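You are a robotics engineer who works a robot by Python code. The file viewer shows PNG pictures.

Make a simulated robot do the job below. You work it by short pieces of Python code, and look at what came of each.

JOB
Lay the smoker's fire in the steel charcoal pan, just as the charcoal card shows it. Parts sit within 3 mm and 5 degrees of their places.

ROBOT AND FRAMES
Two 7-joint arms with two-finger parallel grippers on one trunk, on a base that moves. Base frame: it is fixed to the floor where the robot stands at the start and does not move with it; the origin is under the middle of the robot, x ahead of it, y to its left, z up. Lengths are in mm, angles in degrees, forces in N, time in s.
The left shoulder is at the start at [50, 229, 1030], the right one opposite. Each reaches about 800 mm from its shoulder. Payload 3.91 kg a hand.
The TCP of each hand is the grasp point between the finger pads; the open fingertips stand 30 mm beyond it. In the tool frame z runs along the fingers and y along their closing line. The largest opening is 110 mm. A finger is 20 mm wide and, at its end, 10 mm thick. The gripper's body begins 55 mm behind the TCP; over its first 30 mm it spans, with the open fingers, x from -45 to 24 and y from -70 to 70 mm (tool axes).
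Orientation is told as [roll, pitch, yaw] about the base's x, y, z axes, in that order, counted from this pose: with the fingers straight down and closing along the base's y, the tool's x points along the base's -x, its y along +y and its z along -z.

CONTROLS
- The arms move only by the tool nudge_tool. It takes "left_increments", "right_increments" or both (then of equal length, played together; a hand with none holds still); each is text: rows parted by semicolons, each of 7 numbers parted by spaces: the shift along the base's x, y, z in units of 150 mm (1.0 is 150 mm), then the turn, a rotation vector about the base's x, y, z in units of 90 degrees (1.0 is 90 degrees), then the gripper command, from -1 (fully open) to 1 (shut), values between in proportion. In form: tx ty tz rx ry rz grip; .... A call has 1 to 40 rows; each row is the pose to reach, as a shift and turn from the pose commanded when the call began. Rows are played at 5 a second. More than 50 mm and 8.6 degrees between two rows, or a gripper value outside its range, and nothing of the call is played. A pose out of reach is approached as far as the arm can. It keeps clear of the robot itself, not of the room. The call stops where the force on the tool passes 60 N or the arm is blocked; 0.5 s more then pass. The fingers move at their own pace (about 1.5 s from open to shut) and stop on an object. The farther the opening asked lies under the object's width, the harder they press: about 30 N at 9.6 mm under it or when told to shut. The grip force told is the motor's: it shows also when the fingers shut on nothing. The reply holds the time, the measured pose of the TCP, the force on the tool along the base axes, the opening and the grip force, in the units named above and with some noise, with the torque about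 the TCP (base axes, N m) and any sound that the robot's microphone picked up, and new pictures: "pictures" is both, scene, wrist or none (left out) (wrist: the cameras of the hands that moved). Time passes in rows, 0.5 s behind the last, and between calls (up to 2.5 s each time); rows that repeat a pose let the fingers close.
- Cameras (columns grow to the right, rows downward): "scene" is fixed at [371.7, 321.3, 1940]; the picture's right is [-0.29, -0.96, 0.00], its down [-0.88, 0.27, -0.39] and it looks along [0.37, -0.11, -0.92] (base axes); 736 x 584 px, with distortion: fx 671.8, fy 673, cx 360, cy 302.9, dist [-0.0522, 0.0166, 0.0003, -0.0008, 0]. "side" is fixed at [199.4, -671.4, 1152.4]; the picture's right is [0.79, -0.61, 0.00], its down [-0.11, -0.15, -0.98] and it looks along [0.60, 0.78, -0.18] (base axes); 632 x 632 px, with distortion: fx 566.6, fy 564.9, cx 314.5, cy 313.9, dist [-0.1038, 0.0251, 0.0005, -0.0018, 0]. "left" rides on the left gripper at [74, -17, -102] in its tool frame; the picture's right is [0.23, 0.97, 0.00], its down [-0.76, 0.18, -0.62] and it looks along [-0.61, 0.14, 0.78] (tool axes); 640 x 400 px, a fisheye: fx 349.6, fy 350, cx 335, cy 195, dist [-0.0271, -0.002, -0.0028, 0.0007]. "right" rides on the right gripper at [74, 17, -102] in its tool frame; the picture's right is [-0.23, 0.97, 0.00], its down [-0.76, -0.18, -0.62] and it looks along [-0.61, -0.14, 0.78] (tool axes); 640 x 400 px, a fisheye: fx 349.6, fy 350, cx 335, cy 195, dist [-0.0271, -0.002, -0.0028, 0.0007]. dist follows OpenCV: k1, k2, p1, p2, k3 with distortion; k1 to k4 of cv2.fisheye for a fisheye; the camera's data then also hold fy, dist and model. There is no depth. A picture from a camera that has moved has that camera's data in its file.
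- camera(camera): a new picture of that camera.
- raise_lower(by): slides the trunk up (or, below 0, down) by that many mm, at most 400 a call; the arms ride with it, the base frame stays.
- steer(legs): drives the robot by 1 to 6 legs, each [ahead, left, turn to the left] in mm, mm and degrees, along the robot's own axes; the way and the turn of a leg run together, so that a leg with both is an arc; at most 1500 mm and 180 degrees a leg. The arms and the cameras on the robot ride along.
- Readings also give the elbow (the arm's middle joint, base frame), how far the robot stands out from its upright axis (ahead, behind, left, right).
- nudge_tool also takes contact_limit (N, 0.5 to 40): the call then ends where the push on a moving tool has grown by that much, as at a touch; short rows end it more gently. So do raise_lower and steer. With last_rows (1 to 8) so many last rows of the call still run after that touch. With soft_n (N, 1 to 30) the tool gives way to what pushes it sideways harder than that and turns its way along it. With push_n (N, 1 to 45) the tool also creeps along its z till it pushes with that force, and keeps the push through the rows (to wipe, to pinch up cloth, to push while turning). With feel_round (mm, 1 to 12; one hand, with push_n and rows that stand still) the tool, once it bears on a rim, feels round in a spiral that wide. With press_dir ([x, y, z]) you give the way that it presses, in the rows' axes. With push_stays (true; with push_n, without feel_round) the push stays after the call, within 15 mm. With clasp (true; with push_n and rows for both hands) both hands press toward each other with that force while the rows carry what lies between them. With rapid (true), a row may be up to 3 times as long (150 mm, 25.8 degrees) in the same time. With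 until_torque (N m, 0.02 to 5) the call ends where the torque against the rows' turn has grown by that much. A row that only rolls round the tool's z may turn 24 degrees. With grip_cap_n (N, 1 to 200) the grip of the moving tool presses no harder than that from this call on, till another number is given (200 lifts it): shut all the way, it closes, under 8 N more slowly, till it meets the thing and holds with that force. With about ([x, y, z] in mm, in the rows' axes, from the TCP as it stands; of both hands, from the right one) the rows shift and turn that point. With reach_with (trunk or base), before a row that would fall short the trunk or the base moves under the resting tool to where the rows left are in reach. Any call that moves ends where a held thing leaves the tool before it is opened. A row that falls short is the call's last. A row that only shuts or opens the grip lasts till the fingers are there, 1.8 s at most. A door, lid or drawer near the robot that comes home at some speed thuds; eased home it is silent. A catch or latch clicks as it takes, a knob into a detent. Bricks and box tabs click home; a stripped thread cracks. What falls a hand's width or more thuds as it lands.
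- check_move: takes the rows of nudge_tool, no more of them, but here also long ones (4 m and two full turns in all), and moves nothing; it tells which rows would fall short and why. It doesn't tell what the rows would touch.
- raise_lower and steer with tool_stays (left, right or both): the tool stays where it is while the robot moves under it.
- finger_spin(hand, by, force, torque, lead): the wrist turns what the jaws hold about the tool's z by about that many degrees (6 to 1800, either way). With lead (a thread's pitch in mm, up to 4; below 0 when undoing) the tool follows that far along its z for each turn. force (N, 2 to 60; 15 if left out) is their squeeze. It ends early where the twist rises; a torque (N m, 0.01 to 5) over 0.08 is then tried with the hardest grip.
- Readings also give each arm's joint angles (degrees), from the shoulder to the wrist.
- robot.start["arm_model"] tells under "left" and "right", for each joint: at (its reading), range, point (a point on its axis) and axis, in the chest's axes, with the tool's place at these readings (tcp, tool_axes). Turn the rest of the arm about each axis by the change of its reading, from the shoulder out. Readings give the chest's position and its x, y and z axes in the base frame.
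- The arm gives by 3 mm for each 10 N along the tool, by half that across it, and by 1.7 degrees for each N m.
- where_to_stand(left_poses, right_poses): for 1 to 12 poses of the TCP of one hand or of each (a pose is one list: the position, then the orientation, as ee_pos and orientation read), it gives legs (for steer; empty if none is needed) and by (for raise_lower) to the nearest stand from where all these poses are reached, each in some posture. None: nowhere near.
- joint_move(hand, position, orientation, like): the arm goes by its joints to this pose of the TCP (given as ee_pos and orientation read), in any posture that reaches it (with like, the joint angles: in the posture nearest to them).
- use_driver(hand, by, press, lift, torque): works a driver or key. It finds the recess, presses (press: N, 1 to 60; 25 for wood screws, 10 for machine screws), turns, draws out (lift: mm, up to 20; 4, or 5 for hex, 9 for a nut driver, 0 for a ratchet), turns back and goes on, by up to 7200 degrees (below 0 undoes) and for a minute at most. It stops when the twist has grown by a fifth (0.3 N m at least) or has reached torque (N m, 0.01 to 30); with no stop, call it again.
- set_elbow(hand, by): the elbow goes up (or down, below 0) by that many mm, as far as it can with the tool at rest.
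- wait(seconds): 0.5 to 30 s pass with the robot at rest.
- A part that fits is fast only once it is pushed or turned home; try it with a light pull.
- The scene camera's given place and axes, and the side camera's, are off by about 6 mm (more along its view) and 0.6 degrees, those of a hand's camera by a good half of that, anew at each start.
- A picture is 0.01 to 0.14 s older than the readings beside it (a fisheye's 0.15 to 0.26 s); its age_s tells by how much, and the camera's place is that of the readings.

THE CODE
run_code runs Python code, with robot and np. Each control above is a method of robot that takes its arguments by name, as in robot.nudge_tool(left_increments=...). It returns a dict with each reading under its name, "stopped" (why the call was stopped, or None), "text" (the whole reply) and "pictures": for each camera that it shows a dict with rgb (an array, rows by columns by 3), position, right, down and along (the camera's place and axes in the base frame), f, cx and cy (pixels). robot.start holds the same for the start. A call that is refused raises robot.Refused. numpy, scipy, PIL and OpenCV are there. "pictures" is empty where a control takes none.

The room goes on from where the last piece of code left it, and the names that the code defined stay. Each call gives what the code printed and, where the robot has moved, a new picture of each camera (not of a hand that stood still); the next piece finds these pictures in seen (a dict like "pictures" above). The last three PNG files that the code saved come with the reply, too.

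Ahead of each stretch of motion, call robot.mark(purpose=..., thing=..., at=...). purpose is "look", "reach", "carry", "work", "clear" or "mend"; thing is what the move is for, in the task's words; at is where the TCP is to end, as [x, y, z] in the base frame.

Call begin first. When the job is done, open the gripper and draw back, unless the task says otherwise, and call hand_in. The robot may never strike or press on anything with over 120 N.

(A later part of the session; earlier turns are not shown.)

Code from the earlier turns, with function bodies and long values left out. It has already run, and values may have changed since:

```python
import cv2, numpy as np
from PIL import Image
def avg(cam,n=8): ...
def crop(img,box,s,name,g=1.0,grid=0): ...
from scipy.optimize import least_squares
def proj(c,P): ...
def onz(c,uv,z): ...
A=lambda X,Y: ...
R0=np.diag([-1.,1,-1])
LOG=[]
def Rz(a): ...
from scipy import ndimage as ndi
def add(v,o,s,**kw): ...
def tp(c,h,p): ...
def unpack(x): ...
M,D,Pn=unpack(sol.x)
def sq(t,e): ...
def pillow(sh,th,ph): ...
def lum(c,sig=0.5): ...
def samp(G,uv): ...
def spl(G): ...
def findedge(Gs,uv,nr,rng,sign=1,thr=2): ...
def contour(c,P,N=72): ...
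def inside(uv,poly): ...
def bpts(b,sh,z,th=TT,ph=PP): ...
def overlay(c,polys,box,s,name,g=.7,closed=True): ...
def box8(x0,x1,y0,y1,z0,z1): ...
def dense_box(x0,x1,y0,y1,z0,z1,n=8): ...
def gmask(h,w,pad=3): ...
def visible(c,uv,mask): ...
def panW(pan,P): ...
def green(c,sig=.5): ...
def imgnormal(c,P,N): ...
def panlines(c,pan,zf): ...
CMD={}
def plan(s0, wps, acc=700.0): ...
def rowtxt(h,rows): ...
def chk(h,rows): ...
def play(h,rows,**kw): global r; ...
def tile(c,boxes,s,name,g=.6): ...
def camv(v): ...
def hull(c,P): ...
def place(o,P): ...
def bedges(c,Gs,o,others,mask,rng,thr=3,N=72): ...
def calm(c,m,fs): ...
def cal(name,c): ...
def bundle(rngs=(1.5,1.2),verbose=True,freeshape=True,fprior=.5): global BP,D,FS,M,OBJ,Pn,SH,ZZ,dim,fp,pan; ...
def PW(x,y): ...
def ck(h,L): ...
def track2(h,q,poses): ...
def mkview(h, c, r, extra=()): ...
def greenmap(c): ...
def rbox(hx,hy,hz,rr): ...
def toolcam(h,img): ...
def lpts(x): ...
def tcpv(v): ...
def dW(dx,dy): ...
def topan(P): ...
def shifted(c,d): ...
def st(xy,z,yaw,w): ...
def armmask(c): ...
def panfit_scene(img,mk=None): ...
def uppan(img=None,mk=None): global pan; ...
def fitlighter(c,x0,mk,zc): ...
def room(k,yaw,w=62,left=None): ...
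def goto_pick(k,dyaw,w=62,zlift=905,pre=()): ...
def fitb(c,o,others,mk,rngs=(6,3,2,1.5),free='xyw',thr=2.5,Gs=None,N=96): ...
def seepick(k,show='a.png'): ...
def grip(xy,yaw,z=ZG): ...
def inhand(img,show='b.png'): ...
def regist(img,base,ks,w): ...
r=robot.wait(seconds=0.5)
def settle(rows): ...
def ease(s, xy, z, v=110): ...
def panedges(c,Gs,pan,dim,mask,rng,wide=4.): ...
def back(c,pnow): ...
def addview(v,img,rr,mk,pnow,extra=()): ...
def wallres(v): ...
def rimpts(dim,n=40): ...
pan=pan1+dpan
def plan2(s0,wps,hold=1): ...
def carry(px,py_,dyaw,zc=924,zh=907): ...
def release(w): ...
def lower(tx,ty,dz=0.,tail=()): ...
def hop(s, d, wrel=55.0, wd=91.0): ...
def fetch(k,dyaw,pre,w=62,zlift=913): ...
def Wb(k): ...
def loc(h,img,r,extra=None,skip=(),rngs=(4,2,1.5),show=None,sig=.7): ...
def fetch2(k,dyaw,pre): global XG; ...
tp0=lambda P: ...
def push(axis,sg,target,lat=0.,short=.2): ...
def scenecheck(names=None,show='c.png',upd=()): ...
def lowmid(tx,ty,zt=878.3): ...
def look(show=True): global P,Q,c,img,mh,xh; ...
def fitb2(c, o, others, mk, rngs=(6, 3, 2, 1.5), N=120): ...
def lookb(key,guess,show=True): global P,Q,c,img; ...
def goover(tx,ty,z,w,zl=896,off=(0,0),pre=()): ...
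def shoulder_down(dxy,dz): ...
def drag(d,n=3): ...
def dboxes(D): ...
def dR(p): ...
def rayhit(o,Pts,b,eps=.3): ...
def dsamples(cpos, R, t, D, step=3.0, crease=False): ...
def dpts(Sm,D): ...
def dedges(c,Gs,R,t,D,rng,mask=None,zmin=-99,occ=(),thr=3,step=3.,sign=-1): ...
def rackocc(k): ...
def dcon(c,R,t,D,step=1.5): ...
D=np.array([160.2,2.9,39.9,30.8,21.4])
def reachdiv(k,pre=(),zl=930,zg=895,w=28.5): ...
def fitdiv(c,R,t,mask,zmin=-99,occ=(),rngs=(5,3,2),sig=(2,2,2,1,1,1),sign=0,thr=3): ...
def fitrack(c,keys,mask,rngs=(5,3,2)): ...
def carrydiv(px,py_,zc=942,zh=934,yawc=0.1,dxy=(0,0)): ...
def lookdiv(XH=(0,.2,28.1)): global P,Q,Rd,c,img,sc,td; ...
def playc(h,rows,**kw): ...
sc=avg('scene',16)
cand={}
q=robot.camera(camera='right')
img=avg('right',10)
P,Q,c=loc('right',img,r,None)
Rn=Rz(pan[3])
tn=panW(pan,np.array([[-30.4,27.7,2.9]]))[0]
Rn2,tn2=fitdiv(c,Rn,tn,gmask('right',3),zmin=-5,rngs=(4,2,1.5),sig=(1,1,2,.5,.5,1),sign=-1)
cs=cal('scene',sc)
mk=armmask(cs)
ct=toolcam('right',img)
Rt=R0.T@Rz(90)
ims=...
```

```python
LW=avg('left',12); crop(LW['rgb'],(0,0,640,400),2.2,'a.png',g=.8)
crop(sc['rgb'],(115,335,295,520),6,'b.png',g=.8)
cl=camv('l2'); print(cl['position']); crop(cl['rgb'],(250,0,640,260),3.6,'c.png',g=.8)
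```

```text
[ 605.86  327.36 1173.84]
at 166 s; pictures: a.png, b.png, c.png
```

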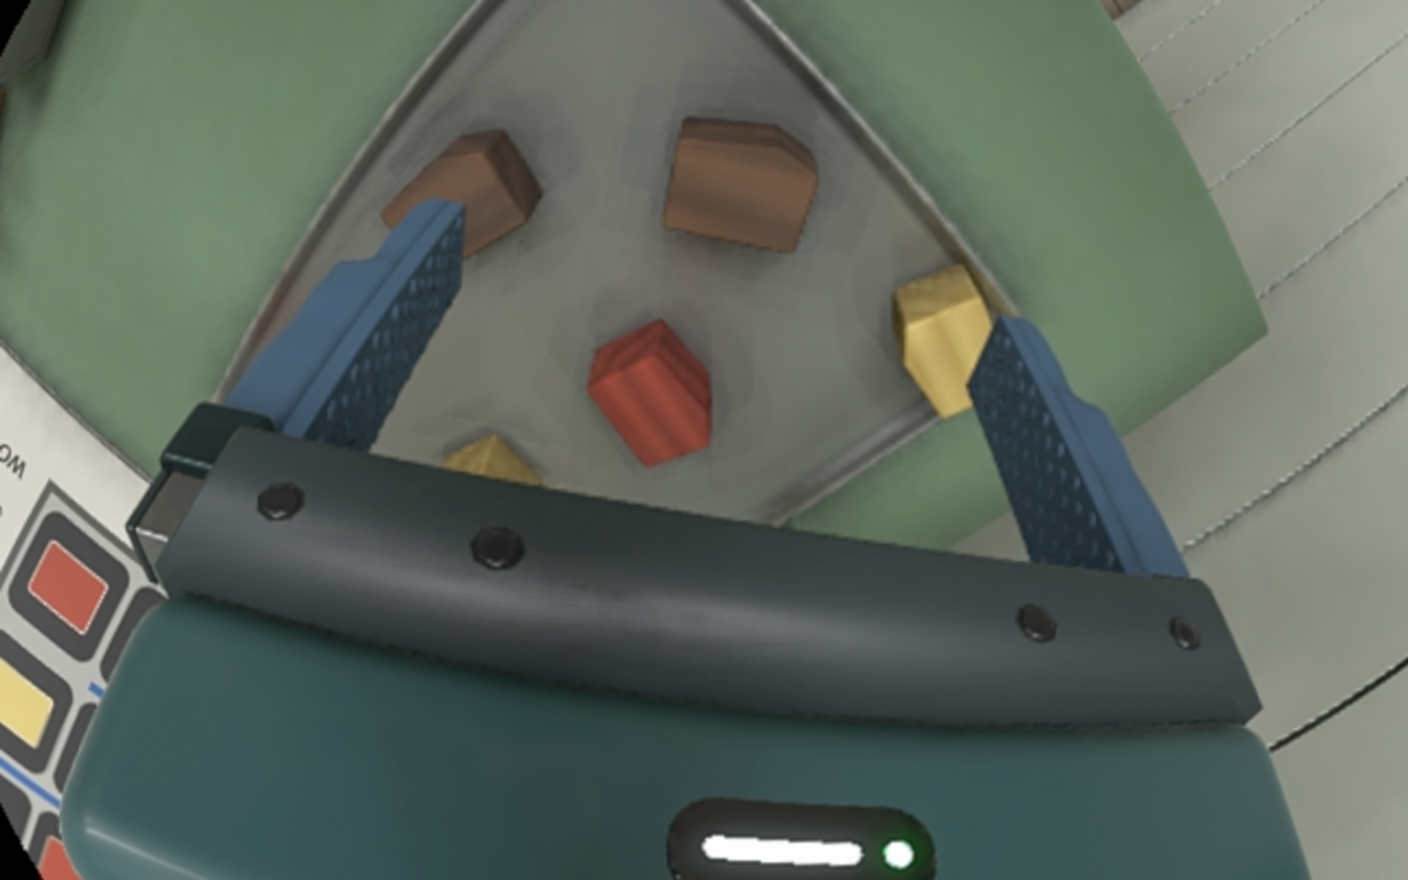

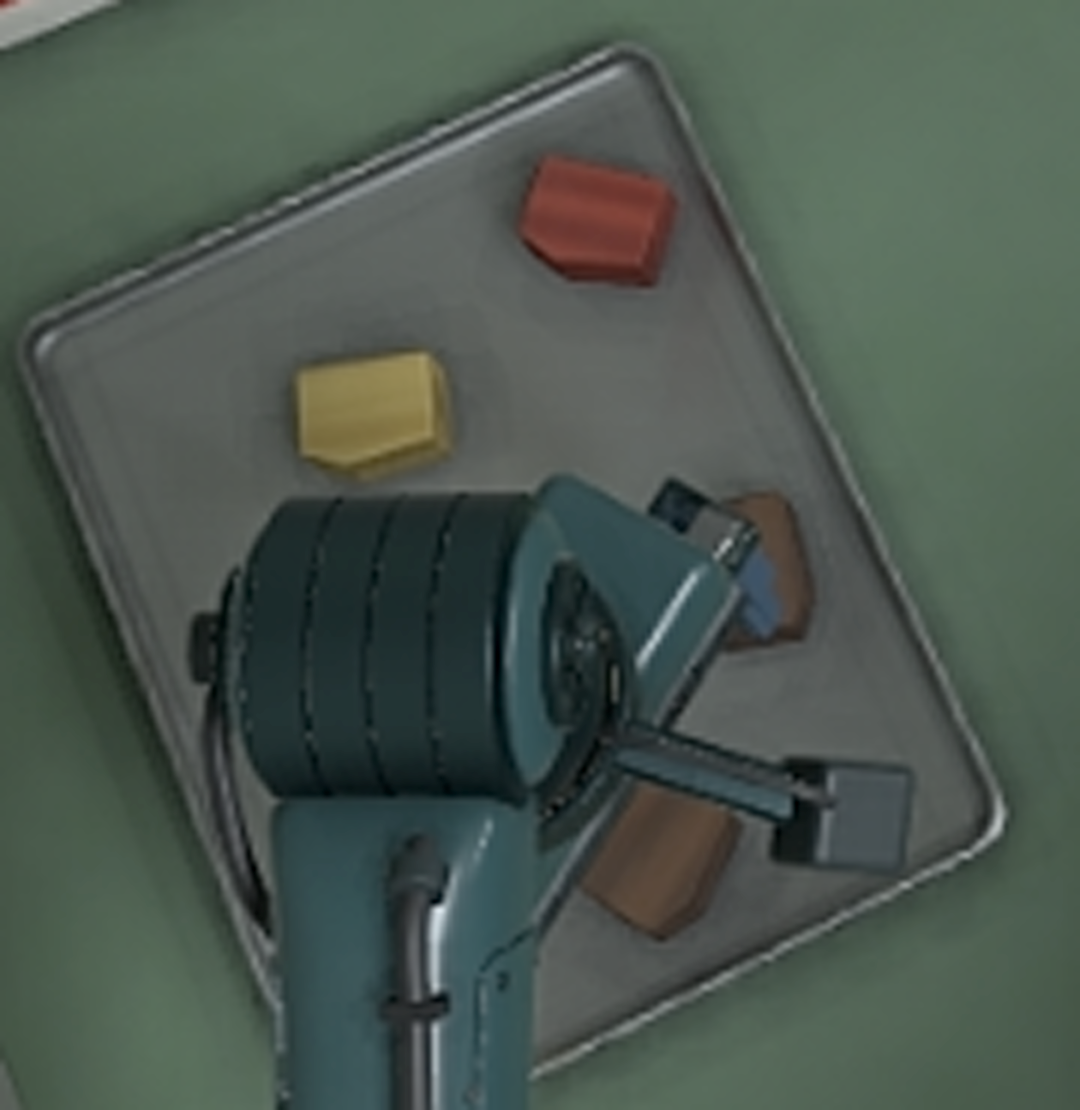

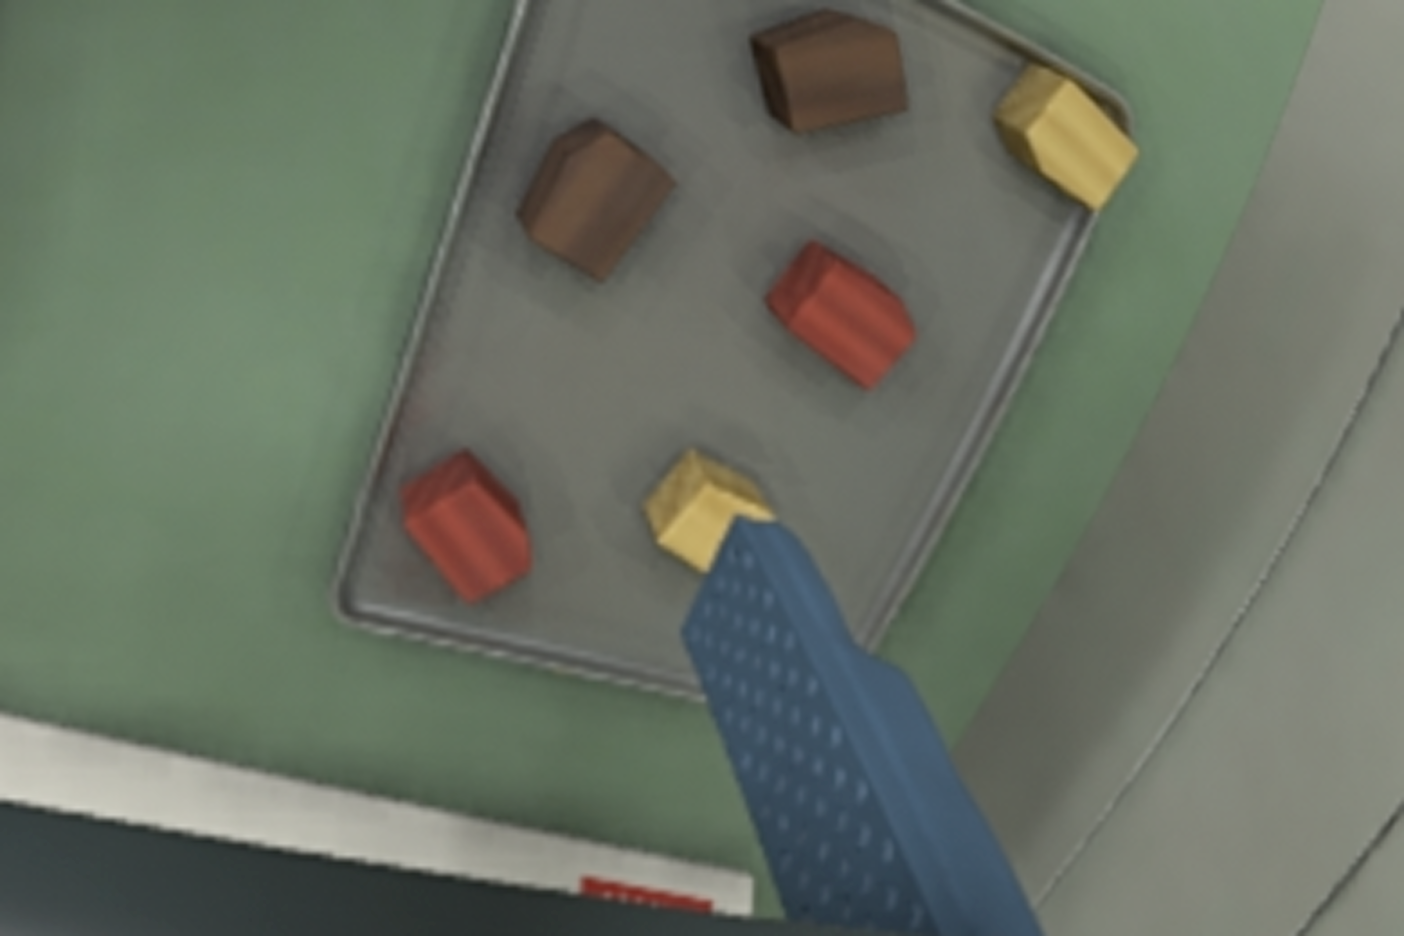

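```python
ZT=822.4
def wpoly(sh):
    # shape: L, w1, w2, apex pos, apex width, slant1, slant2, H. flat side on x=0 (tool-like frame: y long axis, x toward the gable)
    L,w1,w2,a,W,s1,s2,H=sh; return np.array([[0,-L/2],[w1,-L/2+s1],[W,a],[w2,L/2-s2],[0,L/2]])
def wverts(sh):
    p=wpoly(sh)-[sh[4]/2,0]; return np.r_[np.c_[p,np.zeros(5)],np.c_[p,np.full(5,-sh[7])]]   # origin: middle of the top's bounding box
WE=[(i,(i+1)%5) for i in range(5)]+[(5+i,5+(i+1)%5) for i in range(5)]+[(i,i+5) for i in range(5)]
WF=[(5,i) for i in range(5)]+[(6,i) for i in range(5)]+[((i-1)%5,i) for i in range(5)]
def wsamples(cpos,Vw,step=2.,crease=False):
    cen=Vw.mean(0); fr=[]
    for f in range(7):
        a,b,c_=(Vw[f],Vw[(f+1)%5],Vw[f+5]) if f<5 else ((Vw[0],Vw[1],Vw[3]) if f==5 else (Vw[5],Vw[6],Vw[8]))
        n=np.cross(b-a,c_-a); n/=np.linalg.norm(n); n*=np.sign(n@(a-cen)); fr.append(n@(cpos-a)>0)
    out=[]
    for (i,j),(f,g) in zip(WE,WF):
        sil=fr[f]!=fr[g]
        if sil or (crease and fr[f] and fr[g] and 5 in(f,g)):
            n=max(1,int(np.linalg.norm(Vw[i]-Vw[j])/step))
            for t in np.linspace(0,1,n+3)[1:-1]: out.append((i,j,t,sil))
    return np.array(out,float)
def wpts(Sm,Vw): return Vw[Sm[:,0].astype(int)]*(1-Sm[:,2:3])+Vw[Sm[:,1].astype(int)]*Sm[:,2:3]
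def colspl(c):
    I=np.sqrt(c['rgb'].astype(np.float32)*255) if 0 else c['rgb'].astype(np.float32); Y=I.mean(2)
    return [spl(ndi.gaussian_filter(q,.5)) for q in (Y*1.,(I[...,0]-I[...,2])*.7,(I[...,0]-I[...,1])*.5)]
def wedges(c,G3,Vw,rng,mask=None,crease=False,thr=2.5,step=2.):
    Sm=wsamples(c['position'],Vw,step,crease); Pw=wpts(Sm,Vw); p=proj(c,Pw); d=Vw[Sm[:,1].astype(int)]-Vw[Sm[:,0].astype(int)]
    tg=proj(c,Pw+.01*d)-p; tg/=np.linalg.norm(tg,axis=1)[:,None]; nr=np.c_[-tg[:,1],tg[:,0]]; nr*=np.sign(np.sum((p-proj(c,Vw.mean(0)[None]))*nr,1))[:,None]
    ts=np.arange(-rng-.5,rng+.51,.1); Qp=p[:,None]+ts[None,:,None]*nr[:,None]; Is=[samp(G,Qp) for G in G3]; gs=[I[:,10:]-I[:,:-10] for I in Is]
    g=np.sqrt(sum(q*q for q in gs))*np.where((gs[1]<0)|(Sm[:,3:4]==0),1,.3); tt=ts[5:-5]; i=g.argmax(1); ok=(g.max(1)>thr)&(i>0)&(i<len(tt)-1)
    ok&=visible(c,p,mask if mask is not None else np.zeros(c['rgb'].shape[:2],np.uint8))
    return Sm[ok],(p+tt[i][:,None]*nr)[ok],nr[ok]
def wworld(o,sh): return wverts(sh)@Rz(o[2]).T+[o[0],o[1],ZT+sh[7]]
def bluemask(c):
    I=cv2.GaussianBlur(c['rgb'].astype(np.float32),(0,0),1); return cv2.dilate((((I[...,2]-I[...,0])>6)&(I[...,2]>I[...,1]-10)).astype(np.uint8),np.ones((7,7),np.uint8))
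cLW=cal('left',mkview('left',LW,r))
WV=[(camv('sc'),None),(camv('l1'),None),(camv('l2'),None),(cLW,gmask('left',110))]
WV=[(c_,(bluemask(c_)|m) if m is not None else bluemask(c_),colspl(c_)) for c_,m in WV]
W0={'H2':(588,479,44),'H1':(657,437,87),'C1':(766,455,-30),'C2':(648,525,-3),'A1':(730,529,-5),'A2':(560,559,1)}
SH0=np.array([39,22,22,0,29,0,0,24.])
def fitw(o,sh,views,rngs=(4,3,2,1.5),dv=None):
    x=np.r_[o,sh]
    for rng in rngs:
        E=[wedges(c_,G,wworld(x[:3],x[3:]),rng*(.6 if c_['model']!='fisheye' else 1),m,rng<2.5) for c_,m,G in views]
        def res(x):
            Vw=wworld(x[:3],x[3:]); return np.r_[np.concatenate([np.sum((proj(v[0],wpts(Sm,Vw))-e)*nr,1) for v,(Sm,e,nr) in zip(views,E) if len(Sm)]),(x[3:]-SH0)/np.array([5,6,6,15,5,2,2,4])]
        so=least_squares(res,x,loss='soft_l1',f_scale=.4); x=so.x
    return x,sum(len(q[0]) for q in E),np.median(np.abs(so.fun))
WD={}
for k,o in W0.items():
    best=[]
    for dy in(0,180):
        for a in(-7,7):
            sh=SH0.copy(); sh[3]=a; x,n,e=fitw([o[0],o[1],o[2]+dy],sh,WV); best.append((e/n,x,n,e))
    best.sort(key=lambda q:q[0]); WD[k]=best[0][1]; print(k,best[0][1],best[0][2],round(best[0][3],2),[round(q[3],2) for q in best])
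def wcon(c,Vw,step=1.5): return proj(c,wpts(wsamples(c['position'],Vw,step,True),Vw))
overlay(WV[3][0],[wcon(WV[3][0],wworld(x[:3],x[3:])) for x in WD.values()],(160,30,480,230),4.5,'a.png')
overlay(WV[0][0],[wcon(WV[0][0],wworld(x[:3],x[3:]),2.5) for x in WD.values()],(150,350,270,520),7,'b.png')
overlay(WV[2][0],[wcon(WV[2][0],wworld(x[:3],x[3:]),2.) for x in WD.values()],(345,0,585,180),6,'c.png')
```

```text
H2 [586.02 478.56 222.7   37.39  23.65  24.83  -6.76  28.84  -0.19  -0.66  22.97] 457 0.2 [np.float64(0.2), np.float64(0.23), np.float64(0.32), np.float64(0.35)]
H1 [655.93 436.63 264.99  37.07  23.47  25.77  -6.43  29.3   -1.05   0.49  23.41] 433 0.25 [np.float64(0.25), np.float64(0.28), np.float64(0.29), np.float64(0.3)]
C1 [766.2  458.16 149.82  36.75  24.52  25.48  -6.91  29.28   0.16  -0.9   22.16] 361 0.16 [np.float64(0.16), np.float64(0.18), np.float64(0.2), np.float64(0.21)]
C2 [647.88 525.59 173.85  36.54  24.07  25.16  -7.63  29.13  -0.31  -0.67  22.99] 406 0.24 [np.float64(0.24), np.float64(0.24), np.float64(0.25), np.float64(0.26)]
A1 [728.88 530.89 171.09  36.78  23.04  24.4   -6.09  29.23   0.17  -0.98  21.5 ] 326 0.2 [np.float64(0.2), np.float64(0.21), np.float64(0.2), np.float64(0.21)]
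A2 [559.84 558.43  -4.13  36.23  24.1   24.69  -5.53  29.25  -0.66  -0.9   22.5 ] 411 0.25 [np.float64(0.25), np.float64(0.24), np.float64(0.28), np.float64(0.28)]
at 166 s; pictures: a.png, b.png, c.png
```

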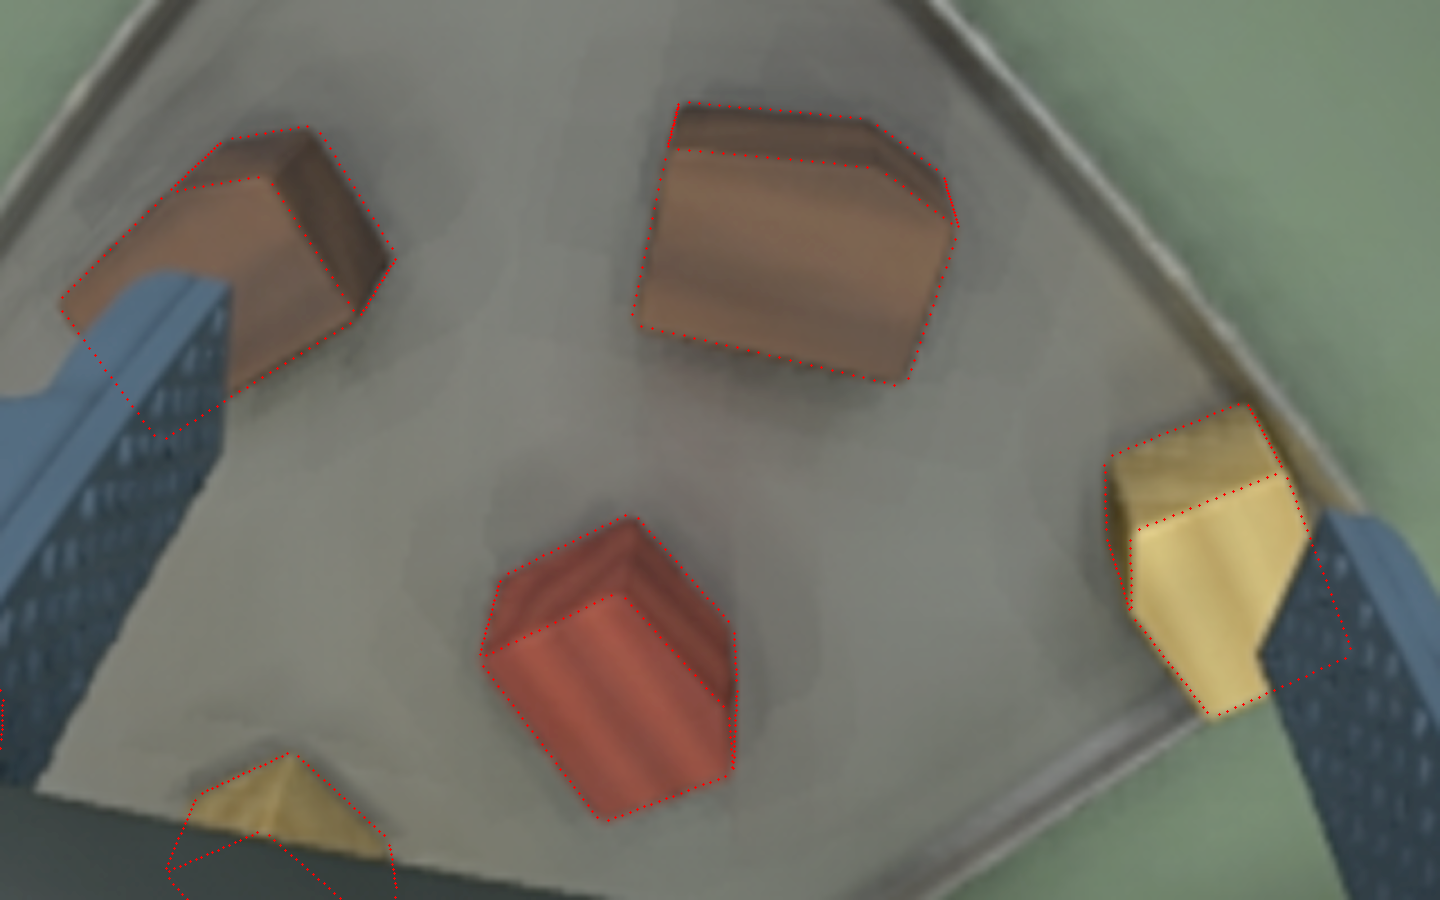

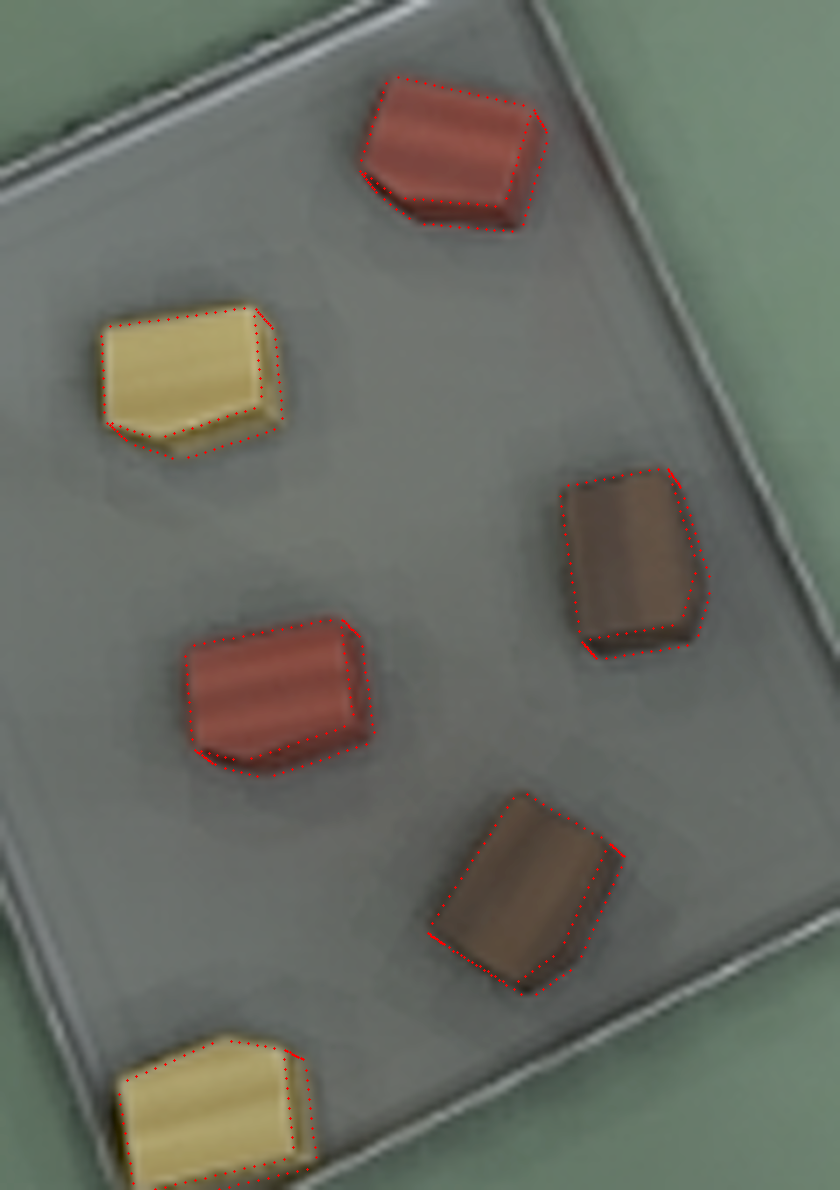

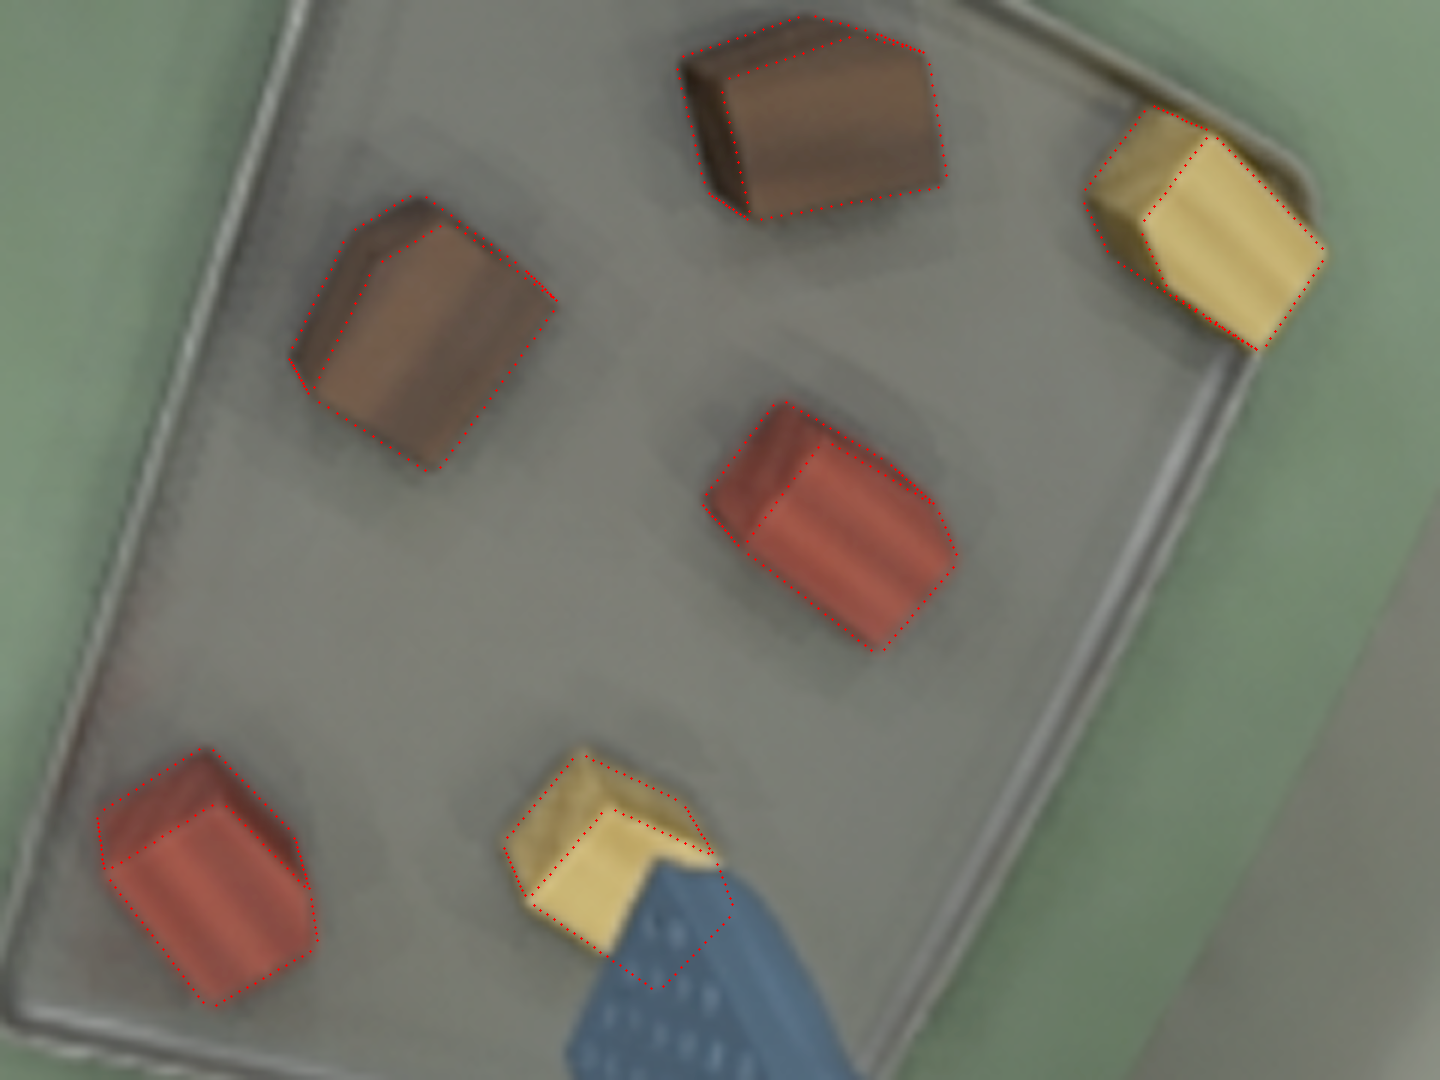

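```python
ks=list(WD); SH=np.mean([WD[k][3:] for k in ks],0); OW={k:WD[k][:3].copy() for k in ks}; dv=np.zeros((4,3))
for rng in(2,1.5,1.5):
    E={(vi,k):wedges(shifted(c_,dv[vi]),G,wworld(OW[k],SH),rng*(.7 if vi==0 else 1),m,True) for vi,(c_,m,G) in enumerate(WV) for k in ks}
    def res(x):
        sh=x[:8]; o=x[8:26].reshape(6,3); d=x[26:].reshape(4,3); out=[]
        for (vi,k),(Sm,e,nr) in E.items():
            if len(Sm): out.append(np.sum((proj(shifted(WV[vi][0],d[vi]),wpts(Sm,wworld(o[ks.index(k)],sh)))-e)*nr,1))
        return np.r_[np.concatenate(out),(d/np.array([.1,.6,.6,.6])[:,None]).ravel()]
    so=least_squares(res,np.r_[SH,np.ravel([OW[k] for k in ks]),dv.ravel()],loss='soft_l1',f_scale=.4); x=so.x; SH=x[:8]; OW=dict(zip(ks,x[8:26].reshape(6,3))); dv=x[26:].reshape(4,3)
print(SH,np.median(np.abs(so.fun))); print(OW); print(dv)
pp=wverts(SH)[:5,:2]; xx,yy=pp.T; x2,y2=np.roll(xx,-1),np.roll(yy,-1); cr=xx*y2-x2*yy; print('centroid',((xx+x2)*cr).sum()/3/cr.sum(),((yy+y2)*cr).sum()/3/cr.sum())
cs=cal('scene',sc); und=cv2.undistort(sc['rgb'],np.array([[671.8,0,360],[0,673,302.9],[0,0,1]]),np.array([-0.0522,0.0166,0.0003,-0.0008,0]))
crop(und,(10,155,245,345),6,'a.png',grid=20)
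```

```text
[36.78 23.67 25.17 -6.75 29.04 -0.59 -0.59 22.14] 0.19923092457244557
{'H2': array([586.72, 478.65, 223.12]), 'H1': array([656.09, 436.86, 263.62]), 'C1': array([766.39, 457.9 , 150.02]), 'C2': array([648.2 , 525.63, 174.26]), 'A1': array([729.17, 530.28, 171.87]), 'A2': array([560.35, 558.41,  -3.66])}
[[-0.02 -0.01  0.  ]
 [ 0.72 -0.14 -0.36]
 [ 0.77  0.15 -0.57]
 [ 0.7   0.59 -1.78]]
centroid -0.9815193162048294 -0.03689068256049538
at 166 s; pictures: a.png
```

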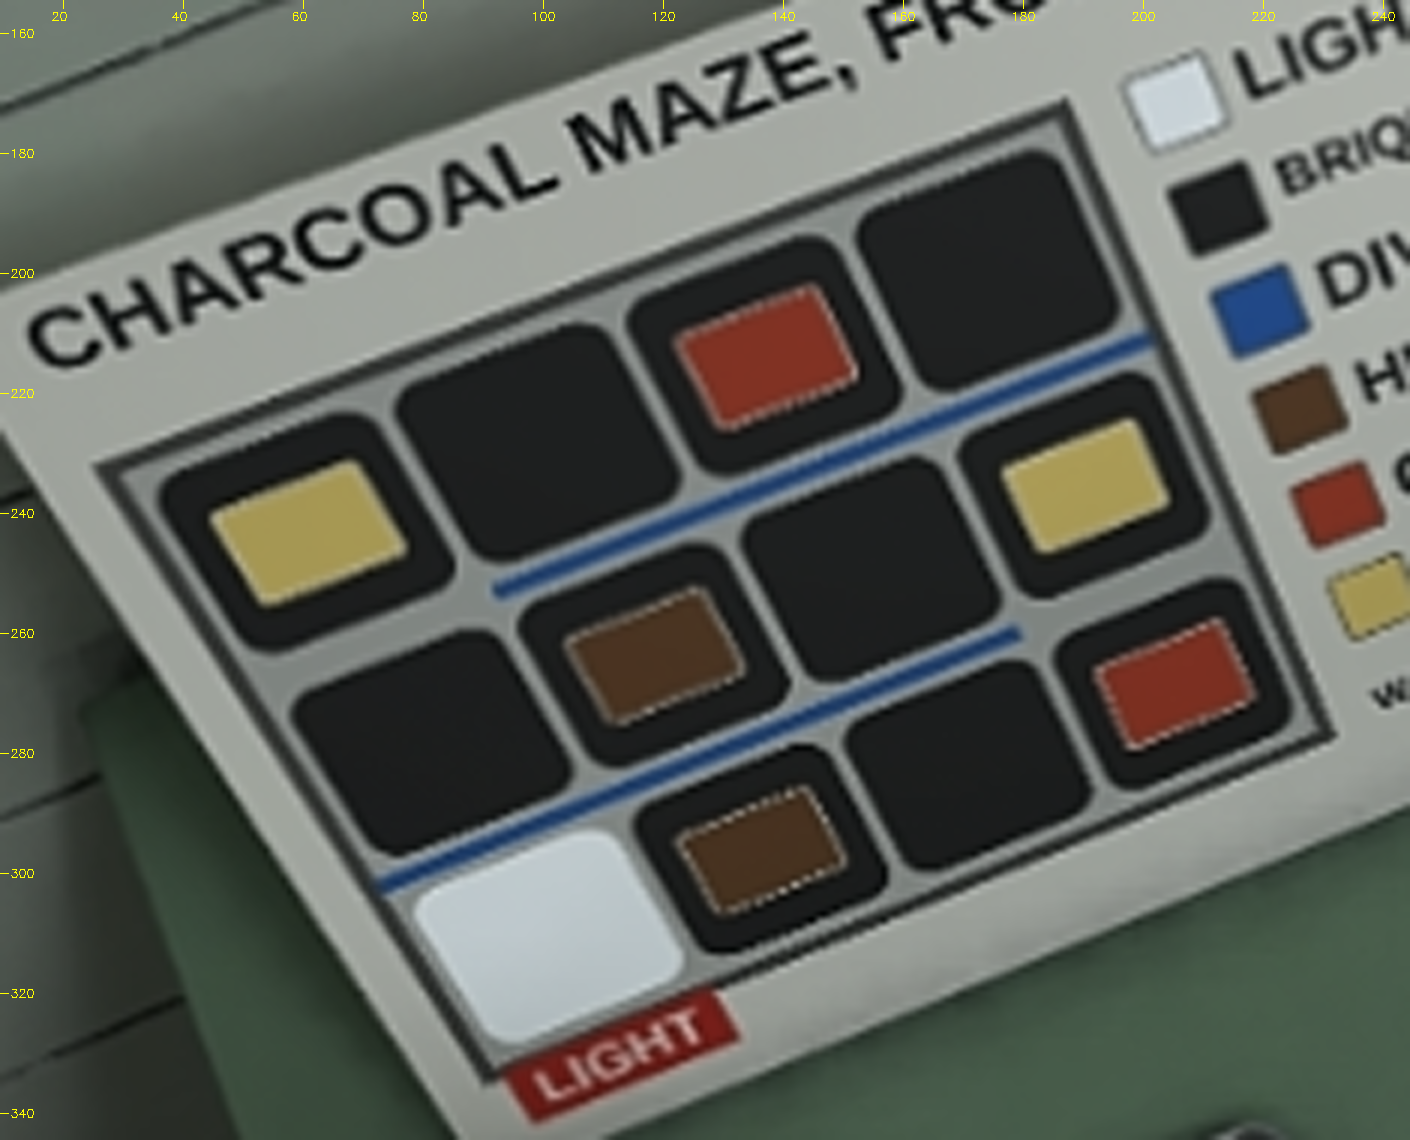

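```python
c0=camv('sc'); crop(c0['rgb'],(110,330,295,540),5.5,'a.png',g=.8,grid=10)
crop(cLW['rgb'],(330,0,520,250),5,'b.png',g=.7,grid=10)
print(M['left'],M['right'])
```

```text
[ 0.93  4.2  -1.82 -0.14  0.07  0.07] [-1.7   3.06  1.41  0.31 -0.11 -0.08]
at 166 s; pictures: a.png, b.png
```

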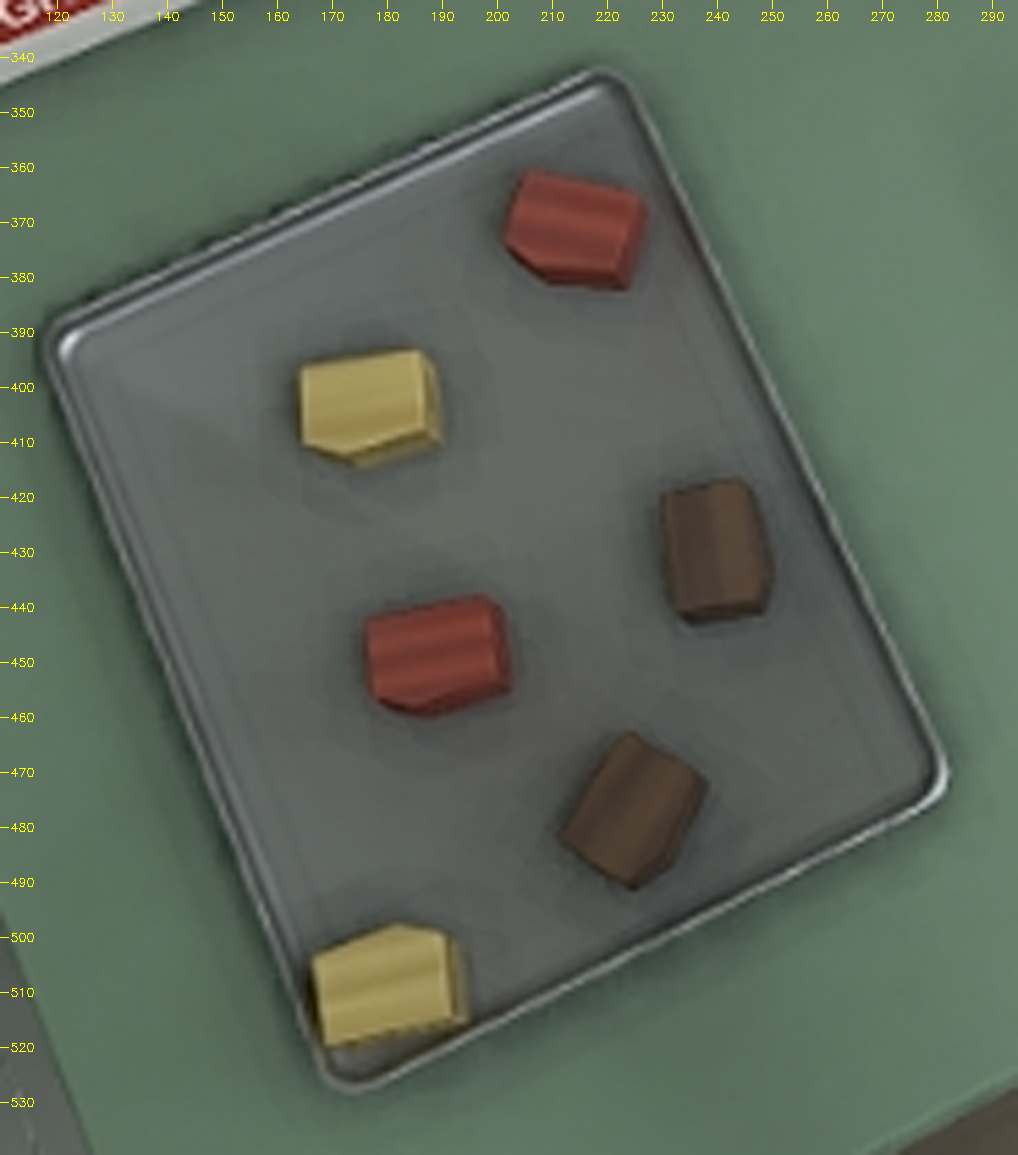

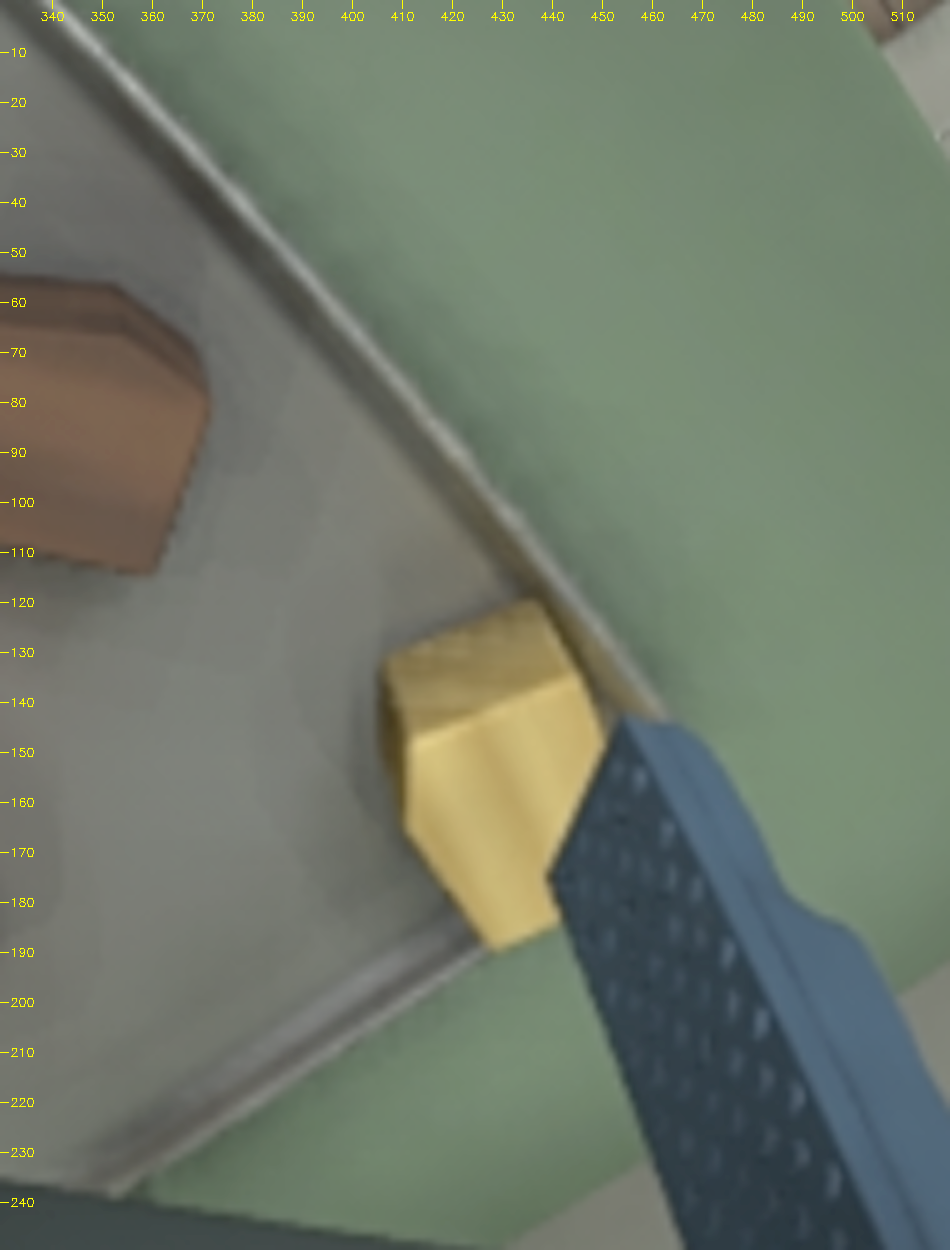

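```python
cL=shifted(cLW,dv[3])
def s2(px): return np.array([110+px[0]/5.5-.5,330+px[1]/5.5-.5])
def l2(px): return np.array([330+px[0]/5-.5,px[1]/5-.5])
edges={'left':([(62,400),(300,1003)],[(150,1175),(470,955)]),'near':([(400,1072),(900,815)],[(130,85),(600,625)])}
for z in(828,830,832,834,836,838):
    o=[]
    for k,(a,b) in edges.items():
        A=np.array([np.ravel(onz(c0,s2(p),z)) for p in a])[:,:2]; B=np.array([np.ravel(onz(cL,l2(p),z)) for p in b])[:,:2]
        u=(A[1]-A[0])/np.linalg.norm(A[1]-A[0]); n=np.array([-u[1],u[0]]); o.append((k,A.round(1).tolist(),((B-A[0])@n).round(1).tolist()))
    print(z,o)
print([np.ravel(onz(c0,s2(p),832)).round(1) for p in[(640,115),(930,735),(95,308),(570,80)]])
print(wworld(OW['A2'],SH)[:5]); print(wworld(OW['C1'],SH)[:5])
```

```text
828 [('left', [[762.9, 623.0], [563.9, 586.3]], [-1.7, 0.1]), ('near', [[536.5, 562.2], [565.4, 405.2]], [-0.5, -1.0])]
830 [('left', [[762.2, 622.4], [563.6, 585.9]], [-0.5, 1.3]), ('near', [[536.2, 561.8], [565.1, 405.0]], [-0.2, -0.7])]
832 [('left', [[761.5, 621.9], [563.2, 585.4]], [0.7, 2.4]), ('near', [[535.9, 561.4], [564.7, 404.9]], [-0.0, -0.5])]
834 [('left', [[760.8, 621.3], [562.9, 584.9]], [1.9, 3.6]), ('near', [[535.6, 560.9], [564.4, 404.7]], [0.2, -0.3])]
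836 [('left', [[760.1, 620.8], [562.6, 584.5]], [3.1, 4.8]), ('near', [[535.3, 560.5], [564.0, 404.6]], [0.4, -0.0])]
838 [('left', [[759.4, 620.3], [562.2, 584.0]], [4.3, 6.0]), ('near', [[535.1, 560.1], [563.7, 404.4]], [0.7, 0.2])]
[array([799.9, 429.8, 832. ]), array([584.8, 390.5, 832. ]), array([787.7, 607.1, 832. ]), array([817.9, 448.6, 832. ])]
[[544.68 540.98 844.54]
 [568.26 538.88 844.54]
 [574.41 550.75 844.54]
 [572.18 576.67 844.54]
 [547.03 577.69 844.54]]
[[788.16 466.57 844.54]
 [767.95 478.9  844.54]
 [757.18 471.   844.54]
 [747.68 446.78 844.54]
 [769.77 434.71 844.54]]
at 166 s; pictures: none, as the robot has not moved
```

```python
s=CMD['right'].copy(); robot.mark(purpose='clear',thing='divider',at=[800,-140,950]); s[4]=24
rows=plan2(s,[(st(s,945,s[3],24),130,18),(st((800,-140),950,s[3],24),220,0)],hold=0)
i0=np.argmax(rows[:,2]>935)+1; rows[i0:,4]=110; print(rows)
play('right',np.r_[[s],rows])
scenecheck(); sc=avg('scene',12); cs=cal('scene',sc); mk=armmask(cs); DP={}
for nm,x0,y0 in(('near',-30.4,27.7),('far',30.4,-27.7)):
    t0=panW(pan,np.array([[x0,y0,3.]]))[0]
    R_,t_=fitdiv(cs,Rz(pan[3]),t0,mk,zmin=-3,rngs=(2,1.5,1.2),sig=(1,1,.02,.1,.5,.2),sign=-1,thr=6); print(nm,'top centre if on the floor',topan(t_)); DP[nm]=(x0,y0)
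```

```text
[[ 732.19  119.34  906.43  -77.78   24.  ]
 [ 732.22  119.2   930.02  -77.78   24.  ]
 [ 738.63   94.71  945.47  -77.78   24.  ]
 [ 748.96   55.2   946.24  -77.78  110.  ]
 [ 759.29   15.69  947.    -77.78  110.  ]
 [ 769.62  -23.82  947.76  -77.78  110.  ]
 [ 779.95  -63.33  948.52  -77.78  110.  ]
 [ 790.17 -102.41  949.28  -77.78  110.  ]
 [ 797.3  -129.68  949.8   -77.78  110.  ]
 [ 800.   -140.    950.    -77.78  110.  ]]
rows 11 stopped None t 169.3 | cmd [ 800.   -140.    950.    -77.78  110.  ] | read-cmd [ 2.2 -0.7  0.1] cam-cmd [-0.15 -0.7  -0.3 ] rpy [ -0.33   0.   -77.7 ] | w 109.9 gf 0.0 F [0.0, 0.2, -0.2]
   TEXT ["right joints allow a turn about the tool's z of: [210.0, -140.0]"]
pan [696.62 142.08 860.72  12.12] change [-0.08  0.03  0.    0.02] n 275
 scene F2 [61.2 27.3] yaw 0.4 35 0.11
 scene F4 [ 59.74 -80.67] yaw -0.5 28 0.13
 scene N3 [-61.86 -26.83] yaw -1.2 27 0.19
 scene F3 [ 61.64 -27.97] yaw -0.5 31 0.11
 scene F1 [61.35 81.9 ] yaw 0.7 43 0.26
 scene N2 [-61.41  27.34] yaw 0.0 25 0.11
 scene N4 [-61.99 -81.32] yaw 0.0 32 0.09
 scene M2 [-0.93 26.77] yaw 0.4 29 0.07
 scene M4 [ -0.31 -81.3 ] yaw 0.2 60 0.1
 scene M1 [-0.2 80.5] yaw 1.5 32 0.13
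 scene M3 [  0.25 -26.24] yaw -2.1 32 0.12
fitdiv [ 0.52  0.93 -0.    0.01 -0.06  0.04] 126 0.1
near top centre if on the floor [-29.88  28.63   3.  ]
fitdiv [ 0.72  0.1   0.    0.01 -0.88  0.05] 135 0.1
far top centre if on the floor [ 31.12 -27.6    3.  ]
at 169 s; pictures: scene, right, side, c.png
```

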